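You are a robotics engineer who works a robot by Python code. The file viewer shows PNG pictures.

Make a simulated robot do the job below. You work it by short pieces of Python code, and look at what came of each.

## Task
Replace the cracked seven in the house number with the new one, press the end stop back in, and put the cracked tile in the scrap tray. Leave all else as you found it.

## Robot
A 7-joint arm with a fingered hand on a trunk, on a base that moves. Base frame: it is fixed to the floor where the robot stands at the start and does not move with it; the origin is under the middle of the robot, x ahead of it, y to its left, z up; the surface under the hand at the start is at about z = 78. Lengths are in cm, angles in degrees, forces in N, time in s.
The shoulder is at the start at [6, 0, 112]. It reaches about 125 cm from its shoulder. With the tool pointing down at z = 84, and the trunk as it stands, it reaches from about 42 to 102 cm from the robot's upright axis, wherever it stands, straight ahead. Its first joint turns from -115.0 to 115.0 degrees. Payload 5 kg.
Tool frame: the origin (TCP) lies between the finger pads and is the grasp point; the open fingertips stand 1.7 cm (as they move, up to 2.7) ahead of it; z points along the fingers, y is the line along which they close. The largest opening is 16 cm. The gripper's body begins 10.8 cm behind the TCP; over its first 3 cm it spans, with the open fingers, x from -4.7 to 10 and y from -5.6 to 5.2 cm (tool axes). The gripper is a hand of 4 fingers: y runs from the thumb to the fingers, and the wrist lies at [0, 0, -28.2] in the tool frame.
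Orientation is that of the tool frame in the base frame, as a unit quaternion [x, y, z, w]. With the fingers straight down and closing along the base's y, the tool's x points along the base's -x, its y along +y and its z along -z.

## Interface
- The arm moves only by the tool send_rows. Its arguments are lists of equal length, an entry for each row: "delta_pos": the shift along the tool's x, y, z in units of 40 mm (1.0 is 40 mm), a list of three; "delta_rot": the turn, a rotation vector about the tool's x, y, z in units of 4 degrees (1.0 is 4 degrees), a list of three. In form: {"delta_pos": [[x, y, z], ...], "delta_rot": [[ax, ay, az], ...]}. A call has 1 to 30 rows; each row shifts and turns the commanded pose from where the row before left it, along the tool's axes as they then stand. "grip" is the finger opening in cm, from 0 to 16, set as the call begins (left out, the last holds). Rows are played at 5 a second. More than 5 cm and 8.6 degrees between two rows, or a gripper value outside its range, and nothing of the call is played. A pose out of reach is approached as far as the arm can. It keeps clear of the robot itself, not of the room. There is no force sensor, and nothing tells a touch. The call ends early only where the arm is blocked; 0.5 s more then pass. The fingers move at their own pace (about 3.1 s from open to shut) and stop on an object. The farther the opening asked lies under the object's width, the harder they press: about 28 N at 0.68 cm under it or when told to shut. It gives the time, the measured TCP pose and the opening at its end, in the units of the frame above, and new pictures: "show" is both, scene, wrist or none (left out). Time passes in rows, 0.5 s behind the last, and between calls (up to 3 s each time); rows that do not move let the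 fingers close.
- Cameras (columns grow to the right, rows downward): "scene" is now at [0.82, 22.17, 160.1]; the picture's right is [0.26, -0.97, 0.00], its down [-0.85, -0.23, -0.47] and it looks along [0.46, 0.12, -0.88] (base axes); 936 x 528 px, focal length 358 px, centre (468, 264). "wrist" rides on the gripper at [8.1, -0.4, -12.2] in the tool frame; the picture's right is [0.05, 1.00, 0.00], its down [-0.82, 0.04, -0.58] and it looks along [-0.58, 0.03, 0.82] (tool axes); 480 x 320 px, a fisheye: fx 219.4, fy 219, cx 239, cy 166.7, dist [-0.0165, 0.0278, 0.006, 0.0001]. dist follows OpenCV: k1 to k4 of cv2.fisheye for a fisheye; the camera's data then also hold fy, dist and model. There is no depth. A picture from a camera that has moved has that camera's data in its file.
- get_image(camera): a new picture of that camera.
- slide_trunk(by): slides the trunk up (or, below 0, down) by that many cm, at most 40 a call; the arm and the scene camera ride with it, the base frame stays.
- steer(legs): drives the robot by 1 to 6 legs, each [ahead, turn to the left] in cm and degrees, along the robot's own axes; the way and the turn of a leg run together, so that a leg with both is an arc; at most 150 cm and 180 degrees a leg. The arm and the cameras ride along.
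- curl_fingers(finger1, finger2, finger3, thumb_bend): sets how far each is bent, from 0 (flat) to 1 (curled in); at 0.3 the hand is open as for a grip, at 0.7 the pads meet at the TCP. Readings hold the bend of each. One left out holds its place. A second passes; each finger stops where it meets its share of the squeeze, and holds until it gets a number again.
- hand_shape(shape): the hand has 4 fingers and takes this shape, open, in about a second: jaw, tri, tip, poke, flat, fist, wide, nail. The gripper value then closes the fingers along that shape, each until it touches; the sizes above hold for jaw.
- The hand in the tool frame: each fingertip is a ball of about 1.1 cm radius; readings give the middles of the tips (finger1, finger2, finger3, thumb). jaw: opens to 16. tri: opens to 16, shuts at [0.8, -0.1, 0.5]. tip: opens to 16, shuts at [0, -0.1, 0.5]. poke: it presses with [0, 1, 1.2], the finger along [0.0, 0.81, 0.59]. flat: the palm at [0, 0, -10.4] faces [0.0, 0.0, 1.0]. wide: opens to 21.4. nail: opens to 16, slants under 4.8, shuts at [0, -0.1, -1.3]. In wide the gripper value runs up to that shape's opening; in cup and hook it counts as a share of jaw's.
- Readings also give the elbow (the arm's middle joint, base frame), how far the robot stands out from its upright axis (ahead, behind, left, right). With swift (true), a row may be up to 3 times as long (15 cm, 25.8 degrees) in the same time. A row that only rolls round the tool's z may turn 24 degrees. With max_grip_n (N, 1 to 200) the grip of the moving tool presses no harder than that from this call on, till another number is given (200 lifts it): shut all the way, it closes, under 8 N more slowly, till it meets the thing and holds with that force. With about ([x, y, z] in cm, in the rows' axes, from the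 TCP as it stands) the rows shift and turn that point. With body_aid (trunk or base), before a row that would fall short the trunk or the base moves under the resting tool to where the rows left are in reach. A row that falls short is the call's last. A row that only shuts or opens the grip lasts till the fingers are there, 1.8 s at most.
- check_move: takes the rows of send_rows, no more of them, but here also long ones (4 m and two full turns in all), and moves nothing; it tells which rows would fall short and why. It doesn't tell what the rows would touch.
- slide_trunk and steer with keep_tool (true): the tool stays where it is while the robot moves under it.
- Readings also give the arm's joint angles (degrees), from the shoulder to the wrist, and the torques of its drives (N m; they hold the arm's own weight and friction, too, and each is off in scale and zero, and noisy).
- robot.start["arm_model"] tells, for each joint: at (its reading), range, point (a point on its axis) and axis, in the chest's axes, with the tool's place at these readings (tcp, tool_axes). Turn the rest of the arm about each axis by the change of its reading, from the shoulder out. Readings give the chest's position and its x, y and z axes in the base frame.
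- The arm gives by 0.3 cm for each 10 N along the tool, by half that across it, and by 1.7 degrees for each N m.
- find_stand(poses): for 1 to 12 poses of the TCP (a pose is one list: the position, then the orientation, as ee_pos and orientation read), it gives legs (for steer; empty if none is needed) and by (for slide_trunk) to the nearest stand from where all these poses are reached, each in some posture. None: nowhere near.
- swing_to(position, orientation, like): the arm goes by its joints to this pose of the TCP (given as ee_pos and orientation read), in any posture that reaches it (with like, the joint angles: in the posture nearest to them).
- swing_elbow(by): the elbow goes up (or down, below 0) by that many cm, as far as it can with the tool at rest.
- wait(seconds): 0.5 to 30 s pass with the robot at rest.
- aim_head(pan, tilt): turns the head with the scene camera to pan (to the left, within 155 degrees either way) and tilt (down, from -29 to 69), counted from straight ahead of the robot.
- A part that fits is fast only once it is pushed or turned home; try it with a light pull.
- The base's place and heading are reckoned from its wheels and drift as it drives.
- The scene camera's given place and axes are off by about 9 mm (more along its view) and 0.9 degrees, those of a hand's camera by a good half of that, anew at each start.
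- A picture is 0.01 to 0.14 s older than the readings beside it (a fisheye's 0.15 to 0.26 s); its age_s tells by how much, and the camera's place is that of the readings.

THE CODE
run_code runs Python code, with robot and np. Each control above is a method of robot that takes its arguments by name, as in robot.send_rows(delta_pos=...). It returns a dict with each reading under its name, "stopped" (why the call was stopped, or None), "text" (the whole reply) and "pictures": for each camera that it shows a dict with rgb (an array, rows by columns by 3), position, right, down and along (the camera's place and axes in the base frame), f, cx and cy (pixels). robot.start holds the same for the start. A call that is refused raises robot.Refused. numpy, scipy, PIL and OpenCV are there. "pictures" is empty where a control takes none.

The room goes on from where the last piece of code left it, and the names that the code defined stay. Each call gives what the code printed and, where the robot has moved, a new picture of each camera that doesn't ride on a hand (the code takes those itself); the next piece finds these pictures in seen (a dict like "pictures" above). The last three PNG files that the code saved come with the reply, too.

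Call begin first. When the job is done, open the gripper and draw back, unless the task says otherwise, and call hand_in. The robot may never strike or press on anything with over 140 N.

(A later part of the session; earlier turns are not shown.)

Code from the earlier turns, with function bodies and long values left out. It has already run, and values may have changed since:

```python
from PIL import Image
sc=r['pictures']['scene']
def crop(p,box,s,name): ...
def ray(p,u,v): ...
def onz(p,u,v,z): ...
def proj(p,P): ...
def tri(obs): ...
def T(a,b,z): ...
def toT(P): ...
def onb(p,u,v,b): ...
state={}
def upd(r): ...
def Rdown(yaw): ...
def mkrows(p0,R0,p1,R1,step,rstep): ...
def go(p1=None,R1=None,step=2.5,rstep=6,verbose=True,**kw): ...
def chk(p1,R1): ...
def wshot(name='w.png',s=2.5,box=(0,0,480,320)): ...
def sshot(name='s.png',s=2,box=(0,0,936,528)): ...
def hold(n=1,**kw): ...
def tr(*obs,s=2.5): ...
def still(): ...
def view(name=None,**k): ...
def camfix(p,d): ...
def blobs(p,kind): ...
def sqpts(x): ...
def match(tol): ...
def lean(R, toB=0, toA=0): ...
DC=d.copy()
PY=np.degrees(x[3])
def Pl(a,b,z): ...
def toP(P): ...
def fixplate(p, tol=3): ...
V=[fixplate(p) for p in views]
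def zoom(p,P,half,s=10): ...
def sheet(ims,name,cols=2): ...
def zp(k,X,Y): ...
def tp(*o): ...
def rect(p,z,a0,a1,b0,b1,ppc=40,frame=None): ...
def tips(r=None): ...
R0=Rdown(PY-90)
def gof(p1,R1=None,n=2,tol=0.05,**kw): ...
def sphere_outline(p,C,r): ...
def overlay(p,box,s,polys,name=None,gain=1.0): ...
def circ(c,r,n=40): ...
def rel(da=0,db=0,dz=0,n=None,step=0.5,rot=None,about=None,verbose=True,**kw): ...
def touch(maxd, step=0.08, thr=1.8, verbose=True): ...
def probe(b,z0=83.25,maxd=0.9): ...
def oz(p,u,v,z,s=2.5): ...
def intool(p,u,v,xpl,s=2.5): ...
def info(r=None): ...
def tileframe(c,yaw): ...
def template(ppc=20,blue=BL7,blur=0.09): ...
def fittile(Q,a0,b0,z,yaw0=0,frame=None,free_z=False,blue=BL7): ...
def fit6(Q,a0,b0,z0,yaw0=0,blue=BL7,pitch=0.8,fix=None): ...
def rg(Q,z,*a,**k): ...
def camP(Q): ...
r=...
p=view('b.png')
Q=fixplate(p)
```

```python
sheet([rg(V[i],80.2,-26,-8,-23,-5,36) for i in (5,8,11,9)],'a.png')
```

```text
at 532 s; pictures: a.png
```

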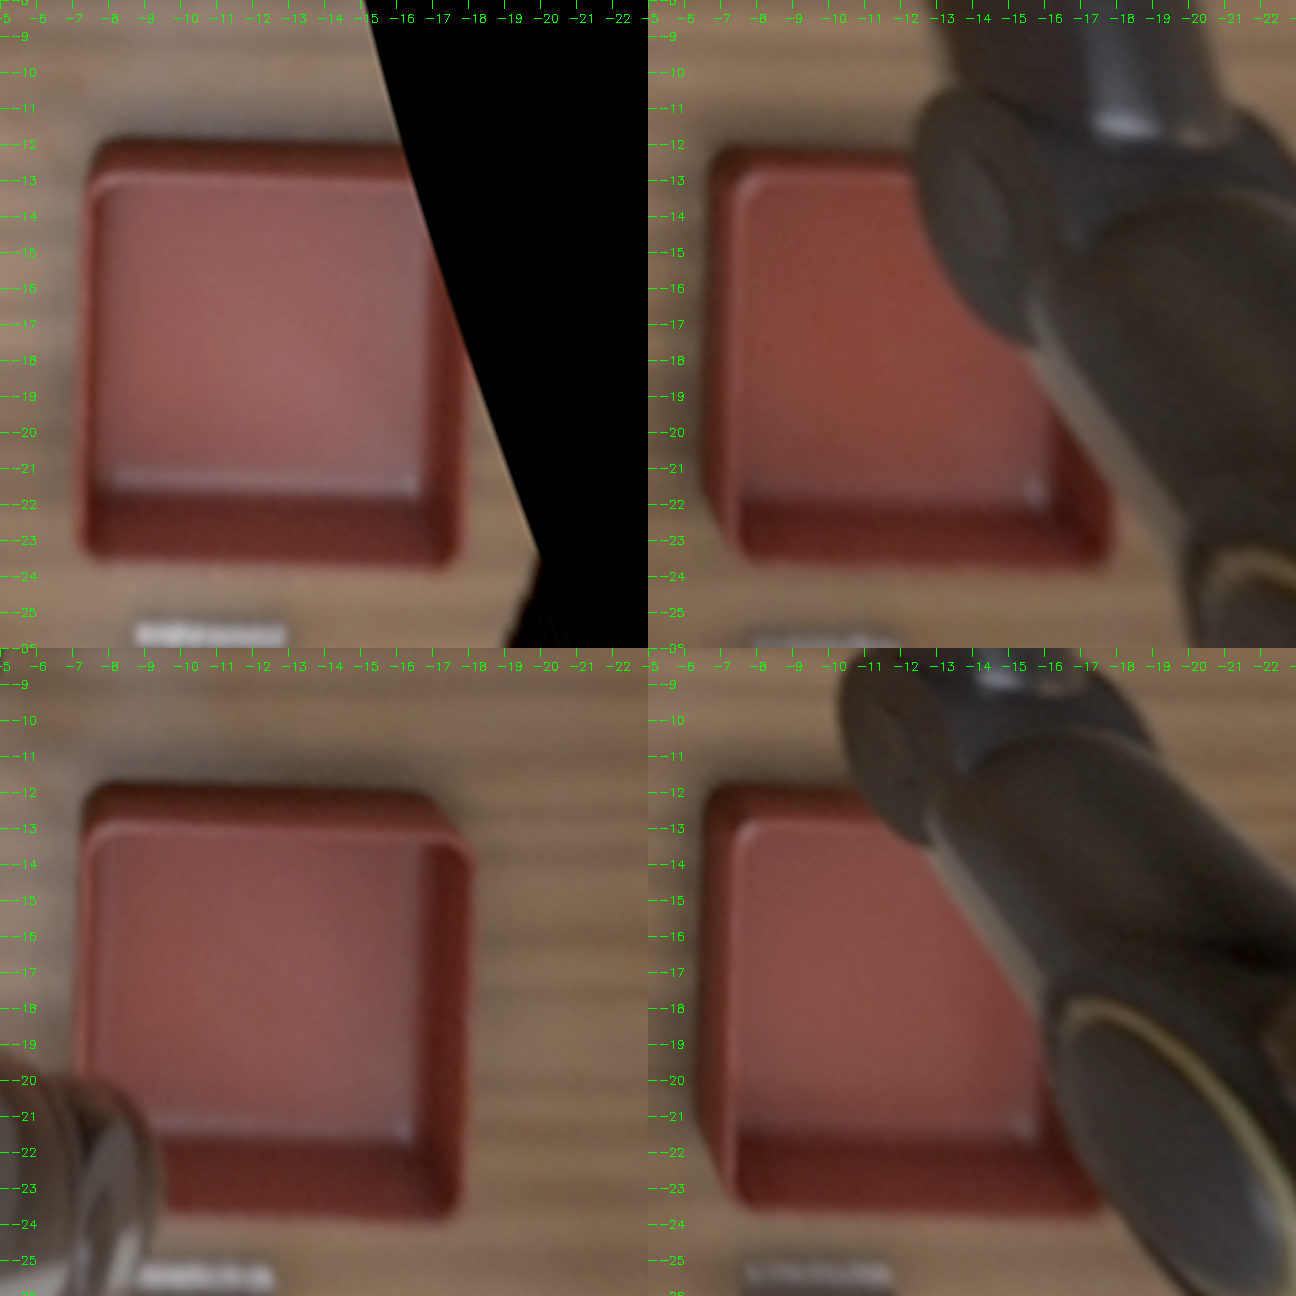

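```python
gof(Pl(-0.05,10.38,83.5),Rdown(PY-90-2),step=0.8)
p=view(); Q=fixplate(p); ft,sc_=fittile(Q,0,10.3,81.0); print(Q['n'],ft,sc_)
if sc_>0.7 and abs(ft[0])<0.4 and abs(ft[1]-10.3)<0.4:
    rel(0,0,82.2-state['p'][2])
    h=touch(0.8,thr=1.5)
    rel(0,0,0.08)
    p0=view()
    hold(grip=4.0,max_grip_n=8); r=hold(4); info(); print(r['fingertips'],r['bend'])
    rel(0,0.15,0.8,step=0.15); rel(0,0,1.5,step=0.3)
    p1=view(); print(state['r']['fingertips'])
    sheet([overlay(p0,(150,90,330,200),4,[],None,1.6),overlay(p1,(150,90,330,200),4,[],None,1.6)],'a.png')
else: crop(p,(0,0,480,320),2.5,'a.png')
```

```text
t 534.5 P [ 0.02 10.24 83.51] rv [ 0.35 -0.08 -1.67] open 7.38 stop None tq [-0.12, -40.0, 4.22, -11.09, -0.08, -0.15, -0.02]
35 [-0.08 10.28 -1.78] 0.844
t 535.9 P [-0.05 10.3  82.22] rv [ 0.26 -0.02 -1.67] open 7.38 stop None tq [0.25, -40.59, 3.85, -11.34, -0.18, -0.13, -0.02]
[[  0.08   0.16   0.24   0.32   0.4    0.48   0.56   0.64]
 [ 82.12  82.13  82.06  81.78  81.78  81.74  81.82  81.77]
 [-51.33 -51.31 -51.1  -51.42 -51.19 -51.12 -50.01 -47.49]]
t 539.6 P [ 0.04 10.34 81.77] rv [ 0.43 -0.4  -1.76] open 7.36 stop None tq [-1.14, -37.65, 3.65, -9.84, -0.1, -0.32, -0.02]
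t 539.9 P [ 0.04 10.34 81.81] rv [ 0.53 -0.46 -1.76] open 7.32 stop None tq [0.09, -38.12, 4.01, -10.76, -0.03, -0.24, -0.08]
t 542.7 P [-0.01 10.33 81.63] rv [ 0.02  0.26 -1.76] open 5.24 stop None tq [0.83, -38.95, 2.52, -10.76, -0.49, -0.36, -0.02]
[[3.0, 9.69, 0.37], [-0.03, 3.58, 0.6], [-2.98, 9.63, 0.33], [-0.08, -3.94, 0.44]] [0.26, 0.58, 0.25, 0.56]
t 544.2 P [ 0.11 10.5  82.52] rv [ 0.26 -0.02 -1.61] open 5.22 stop None tq [0.37, -40.63, 4.19, -11.72, -0.09, 0.01, -0.05]
t 545.7 P [ 0.08 10.46 83.88] rv [ 0.26 -0.02 -1.61] open 5.22 stop None tq [-0.61, -39.78, 3.97, -11.98, -0.12, -0.06, -0.02]
[[3.01, 9.49, 0.49], [-0.03, 3.58, 0.6], [-2.96, 9.43, 0.54], [-0.08, -3.94, 0.44]]
at 546 s; pictures: scene, a.png
```

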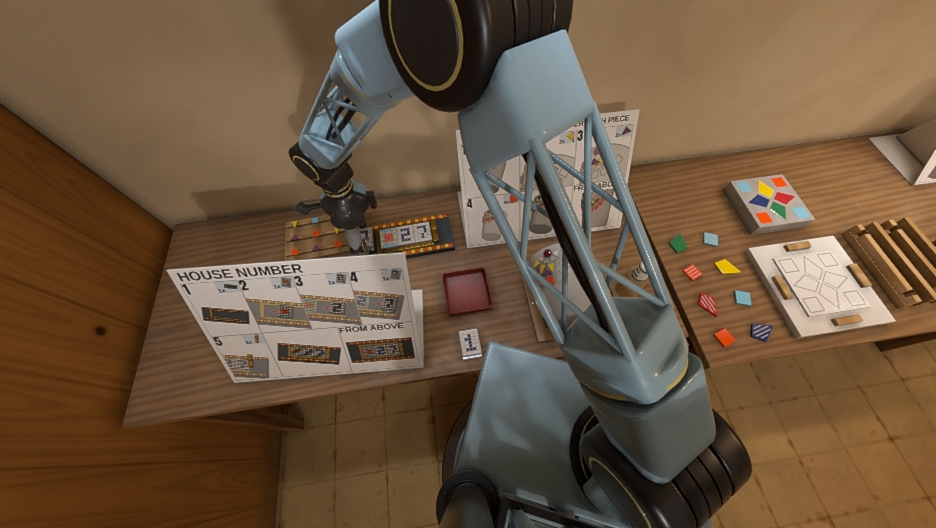

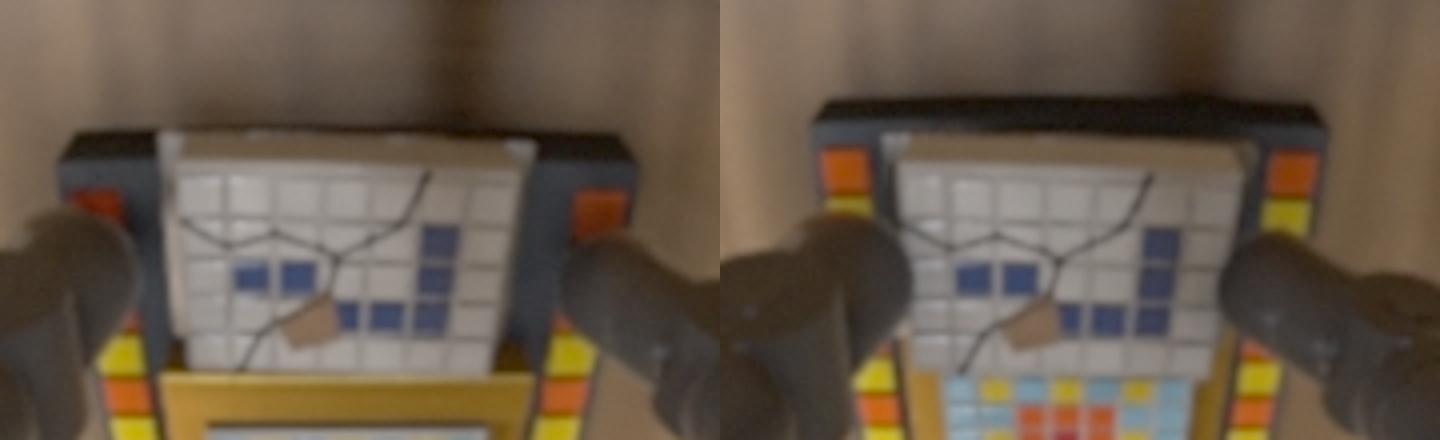

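```python
rel(0,0,4.2,step=0.8)
go(Pl(0,-6.5,88),step=1.5)
go(Pl(-11,-7.5,88),step=1.5)
Rt=Rdown(PY-90-46.5)
go(Pl(-16,-12,88),Rdown(PY-90-20),step=1.2,rstep=4)
gof(Pl(-18.3,-12.55,85),Rt,step=1.0,rstep=4)
p=view('a.png'); q=camfix(p,DC)
rg(q,80.3,-26,-10,-21,-5,45).save('b.png'); print(tips())
```

```text
t 547.8 P [ 0.07 10.59 88.28] rv [ 0.16  0.04 -1.61] open 5.22 stop None tq [-0.14, -40.27, 4.04, -12.75, -0.07, -0.01, 0.0]
t 550.7 P [-0.06 -6.52 87.9 ] rv [ 0.31  0.08 -1.61] open 5.22 stop None tq [-0.13, -34.47, 2.85, -11.35, -0.23, 0.01, 0.05]
t 552.8 P [-11.    -7.43  87.96] rv [ 0.29 -0.18 -1.61] open 5.19 stop None tq [-0.06, -29.14, 2.72, -9.59, -0.09, -0.02, -0.02]
t 554.4 P [-16.11 -12.06  88.13] rv [ -0.26   0.02 -20.11] open 5.18 stop None tq [-0.17, -25.17, 0.81, -8.77, -0.2, 0.04, 0.03]
t 557.2 P [-18.28 -12.53  84.9 ] rv [ -0.35  -0.34 -46.78] open 5.15 stop None tq [-0.84, -26.18, 0.51, -7.12, -0.19, 0.06, 0.01]
[[ -9.61 -17.39  84.47]
 [-15.87 -15.17  84.34]
 [-14.   -21.44  84.44]
 [-21.06  -9.72  84.46]]
at 558 s; pictures: scene, a.png, b.png
```

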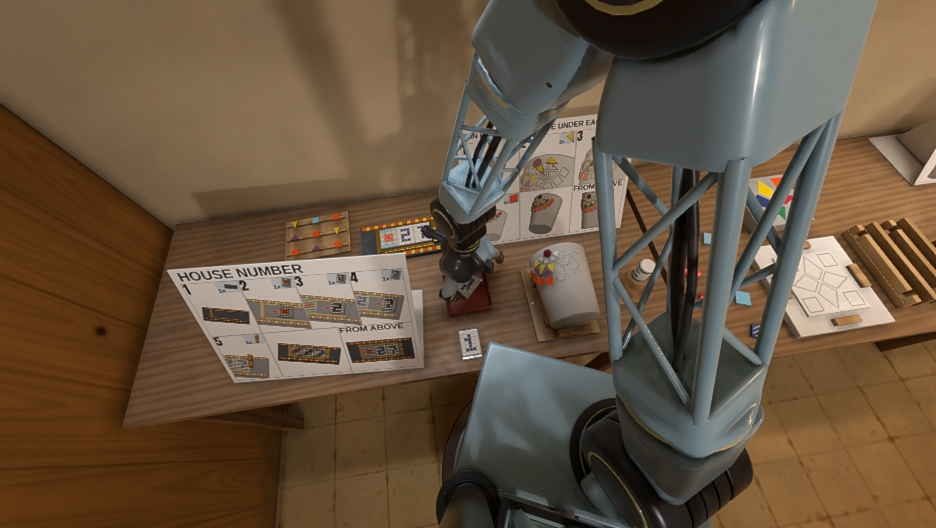

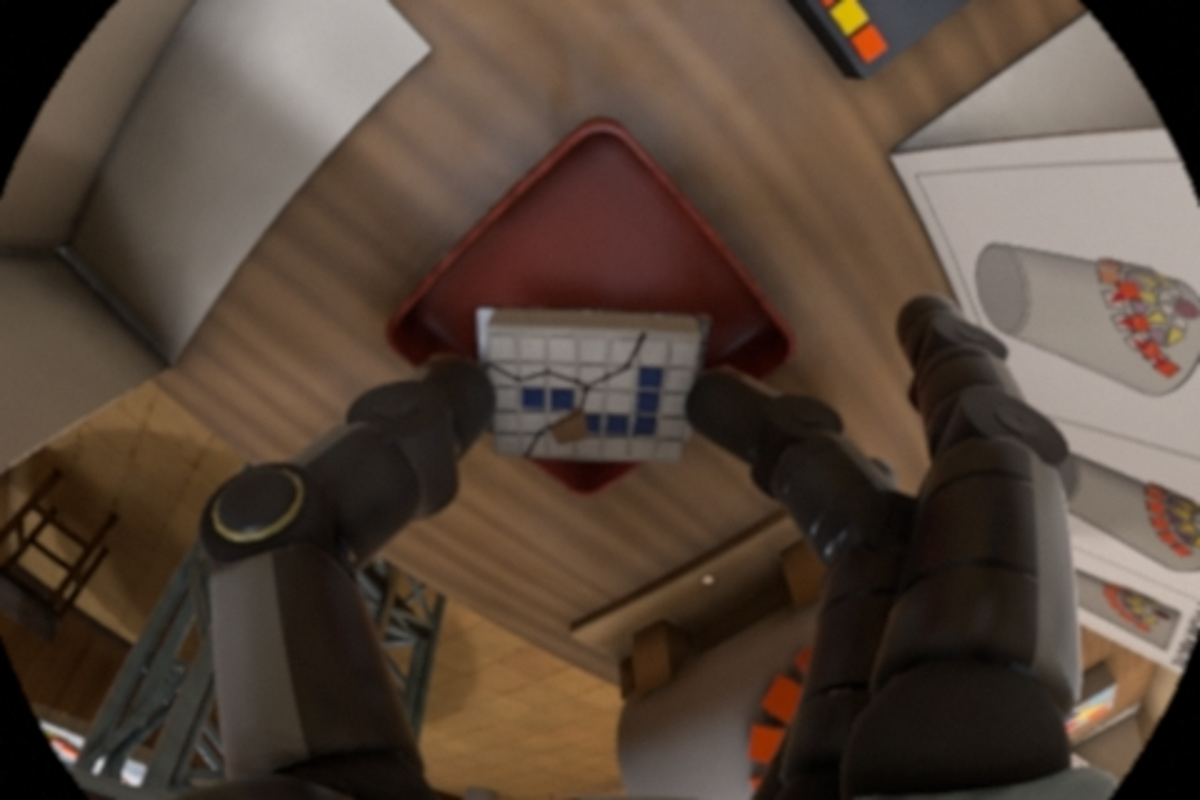

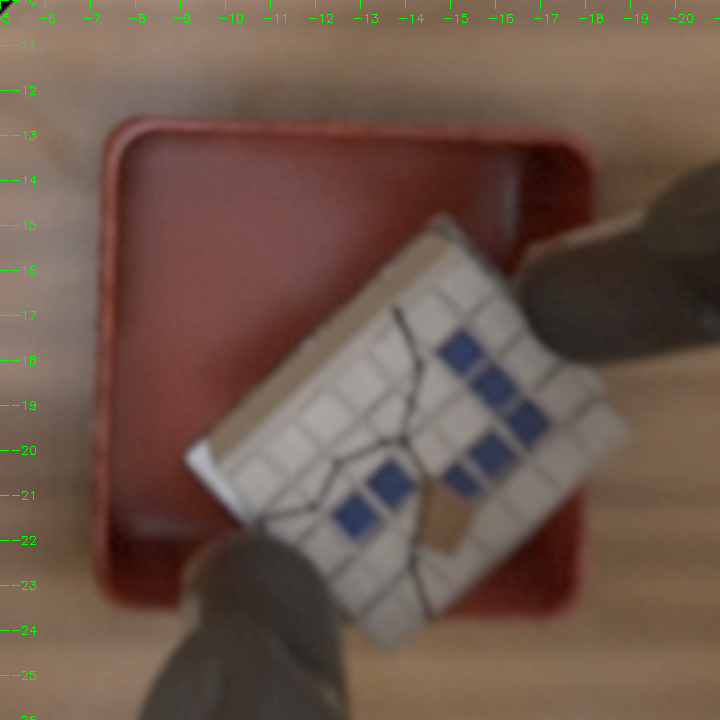

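```python
gof(Pl(-18.02,-12.78,82.5),Rt,step=0.6,n=1)
rel(0,0,81.4-state['p'][2],step=0.3)
h=touch(1.2,thr=1.2)
p=view('a.png'); print(tips())
```

```text
t 559.5 P [-17.97 -12.75  82.37] rv [  0.     0.   -46.62] open 5.15 stop None tq [-0.57, -26.96, 0.34, -6.34, -0.1, 0.0, 0.04]
t 560.6 P [-18.07 -12.73  81.56] rv [  0.     0.   -46.62] open 5.15 stop None tq [-0.65, -28.37, 0.14, -5.88, -0.22, -0.06, 0.04]
[[  0.08   0.16   0.24   0.32   0.4    0.48   0.56   0.64   0.72   0.8    0.88   0.96   1.04   1.12]
 [ 81.54  81.46  81.34  81.29  81.25  81.23  81.21  81.07  81.05  80.64  80.64  80.7   80.61  80.56]
 [-33.04 -33.53 -33.9  -32.98 -33.3  -33.22 -33.25 -33.61 -33.11 -33.88 -33.08 -33.73 -33.07 -31.06]]
t 568.4 P [-18.12 -12.79  80.56] rv [  0.06   0.1  -46.62] open 5.16 stop None tq [0.62, -26.4, 0.19, -4.66, -0.11, 0.02, -0.05]
[[ -9.43 -17.62  80.06]
 [-15.7  -15.41  79.95]
 [-13.81 -21.68  80.  ]
 [-20.9   -9.98  80.13]]
at 569 s; pictures: scene, a.png
```

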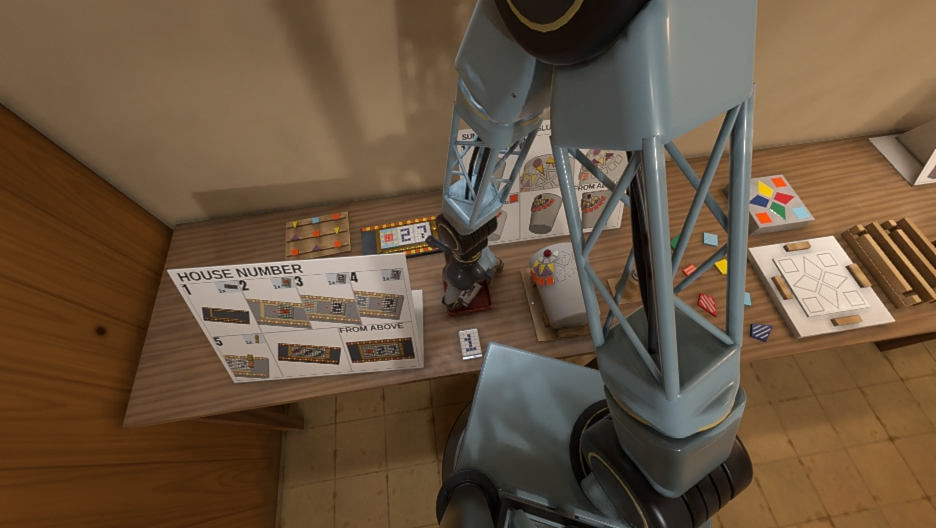

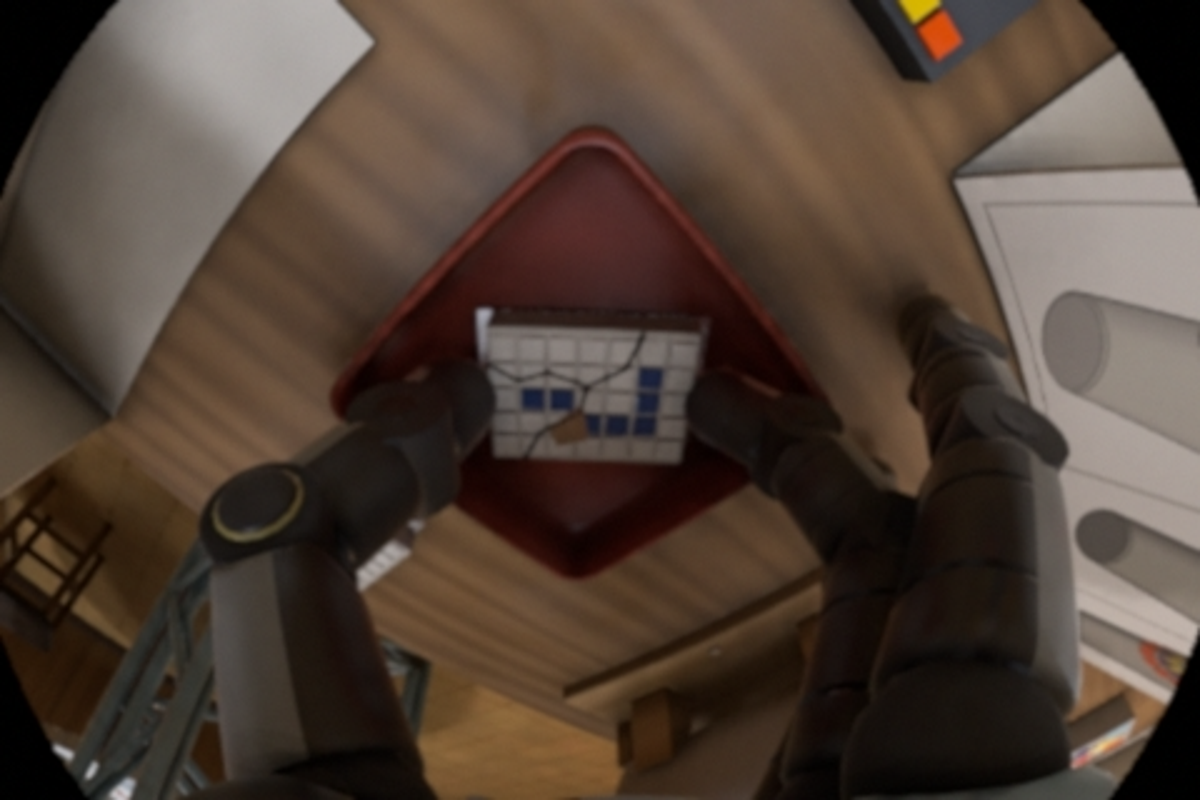

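```python
rel(0,0,0.15)
hold(grip=6.2); r=hold(3); info(); print(r['fingertips'])
rel(0,0,1.5,step=0.25); rel(0,0,6,step=1)
p=view('a.png')
```

```text
t 569.3 P [-18.12 -12.77  80.63] rv [  0.     0.   -46.62] open 5.16 stop None tq [-0.57, -28.5, 0.11, -5.24, -0.16, 0.04, 0.04]
t 571.6 P [-18.05 -12.78  80.57] rv [  0.     0.   -46.62] open 6.14 stop None tq [0.06, -27.57, 0.38, -5.39, -0.14, -0.01, 0.0]
[[2.96, 12.37, -1.54], [-0.01, 4.12, 0.55], [-3.01, 12.38, -1.6], [0.05, -4.41, 0.34]]
t 573.1 P [-18.04 -12.77  82.17] rv [  0.     0.   -46.62] open 6.14 stop None tq [0.2, -26.34, 0.78, -6.23, -0.08, 0.01, -0.04]
t 574.8 P [-18.02 -12.66  88.13] rv [  0.     0.   -46.62] open 6.14 stop None tq [-0.6, -24.03, 0.69, -7.76, -0.07, 0.06, 0.02]
at 575 s; pictures: scene, a.png
```

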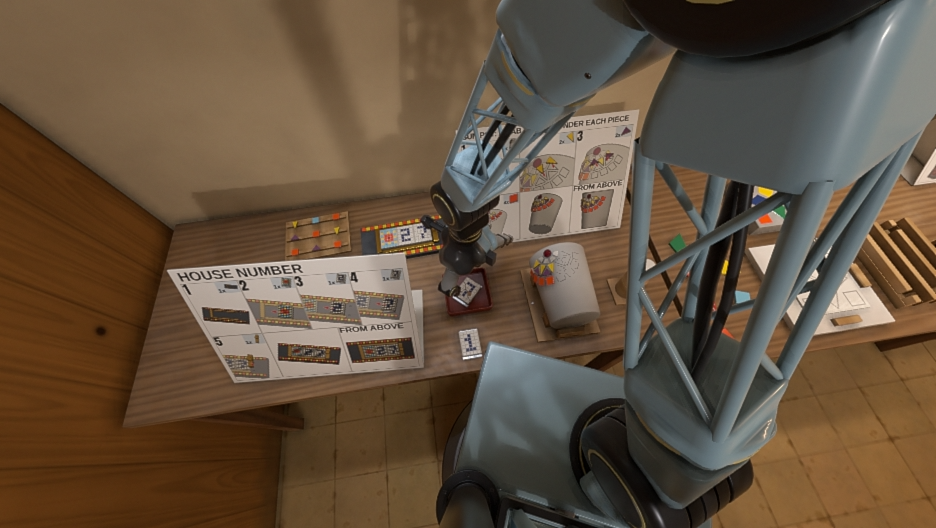

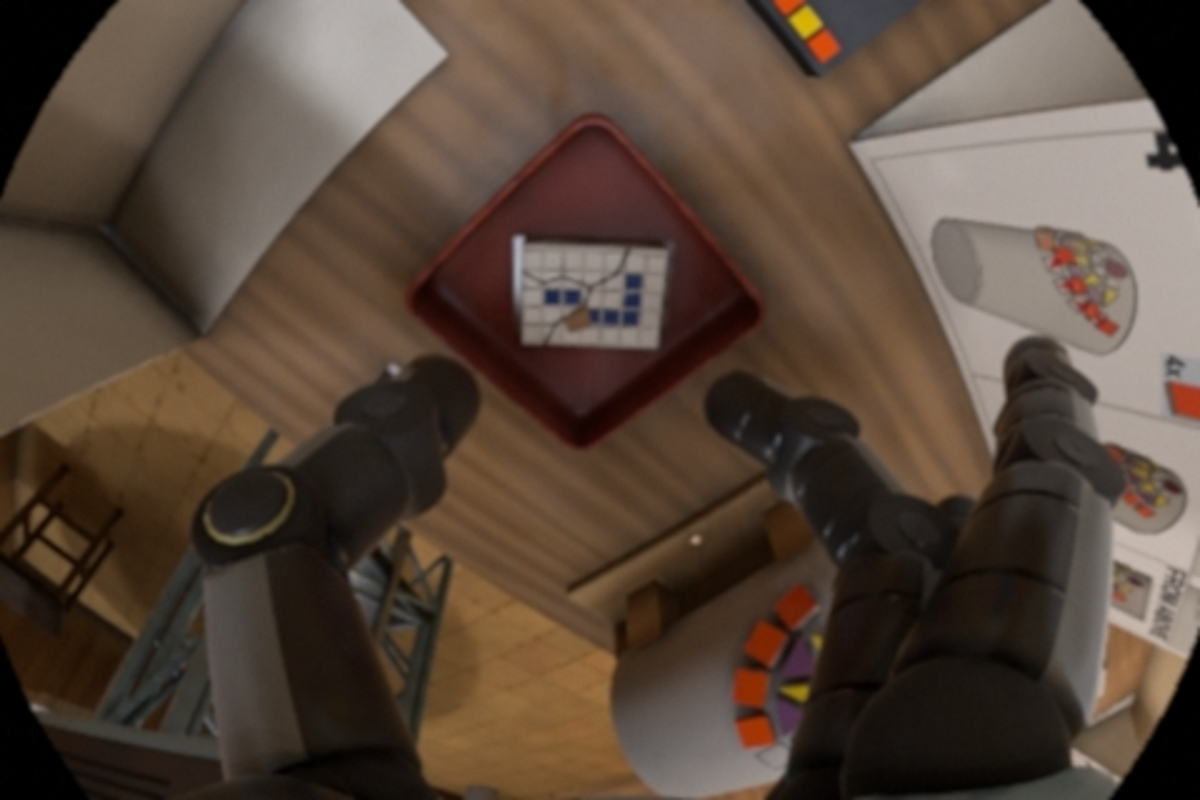

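```python
go(Pl(-15,-14,100),step=2)
go(Pl(-8,-10,111),Rdown(PY),step=2,rstep=6)
go(Pl(0,-2,108),Rdown(PY))
p=view(); crop(p,(150,0,380,130),5,'a.png')
hold(1,max_grip_n=200); upd(robot.hand_shape(shape='jaw')); hold(grip=16)
go(Pl(-3,-8,112))
go(np.array([45.9,22.8,111.0]),Rdown(0)); hold(3)
s2=robot.get_image(camera='scene')['pictures']['scene']
box=(150,190,800,400)
ims=[Image.fromarray(q['rgb']).crop(box).resize((1430,462),Image.BICUBIC) for q in (sc,s2)]
sheet(ims,'b.png',1); print(state['r']['opening'],state['r']['shape'])
```

```text
t 577.0 P [-14.96 -14.2  100.28] rv [  0.     0.   -46.62] open 6.14 stop None tq [-0.46, -20.26, 0.46, -12.16, -0.27, 0.05, 0.04]
t 582.0 P [ -7.84  -9.91 110.84] rv [ 0.04 -0.18 90.35] open 6.14 stop None tq [-0.29, -22.08, 1.41, -14.51, -0.01, 0.08, 0.02]
t 583.5 P [  0.02  -2.13 108.  ] rv [-0.26  0.31 90.1 ] open 6.14 stop None tq [0.23, -29.95, 3.39, -14.43, 0.04, 0.03, -0.03]
t 586.8 P [ -3.06  -7.86 111.89] rv [-0.04  0.17 89.51] open 15.93 stop None tq [-0.07, -26.01, 2.01, -15.01, -0.16, 0.07, 0.01]
t 589.1 P [-11.87 -26.43 111.06] rv [ 0.04 -0.17 63.03] open 15.93 stop None tq [-0.31, -17.32, 0.27, -14.76, -0.01, 0.09, -0.12]
15.93 jaw
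at 590 s; pictures: scene, a.png, b.png
```

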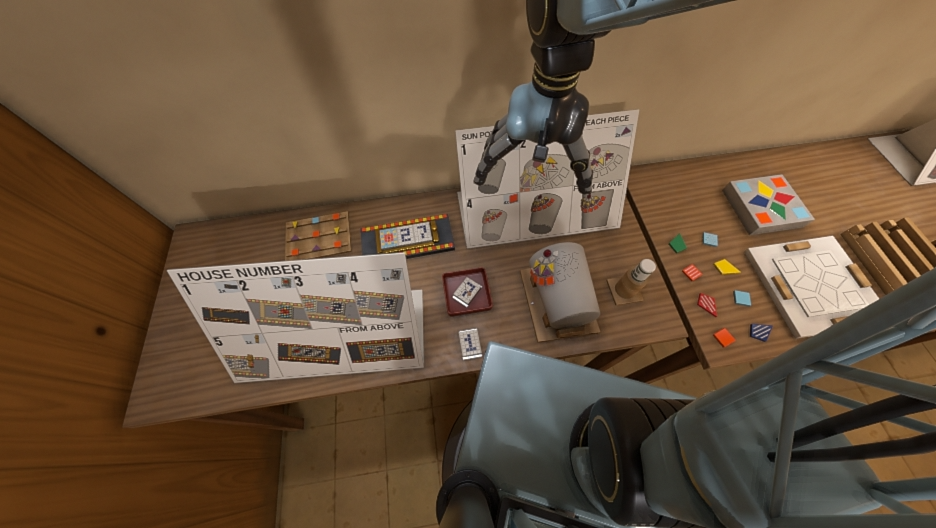

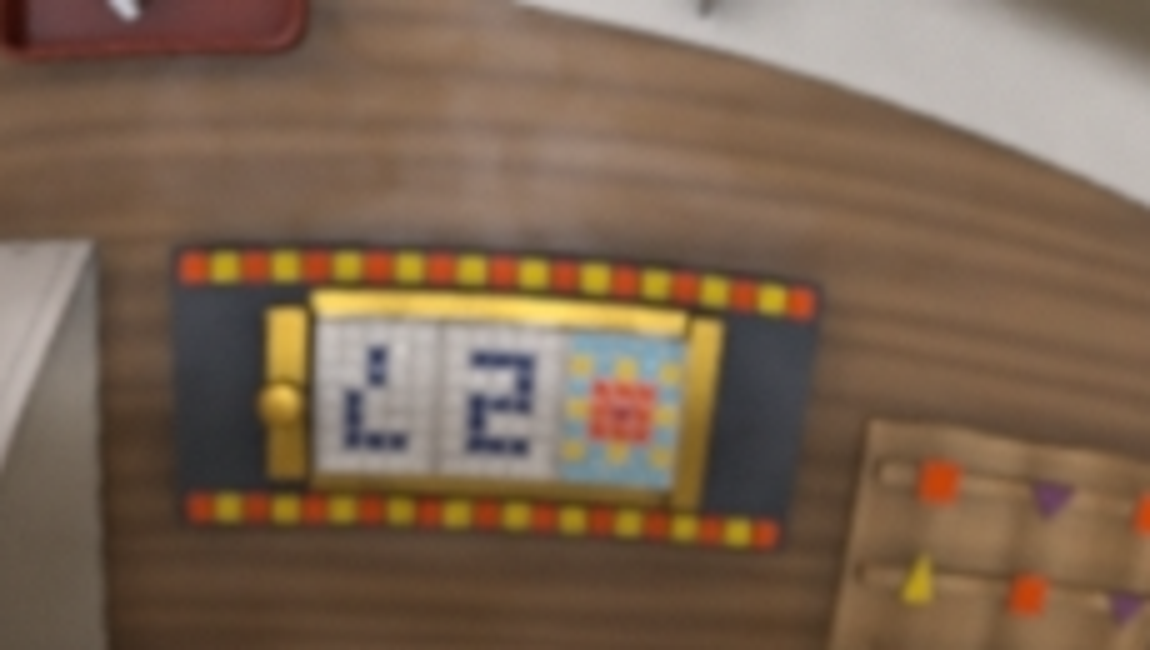

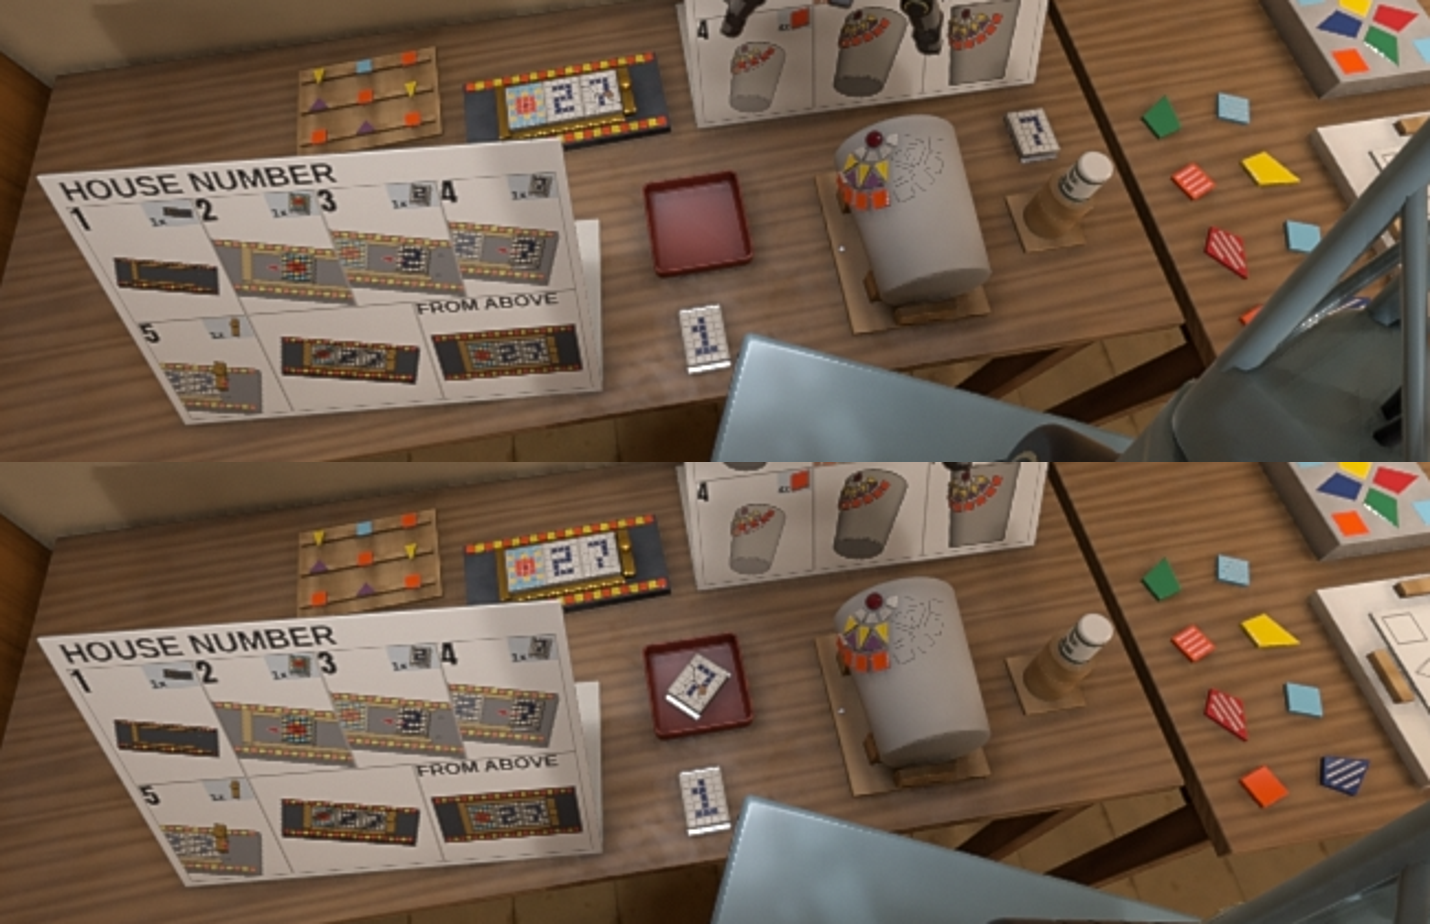

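Request:
hand_in()

```text
Handed in.
```

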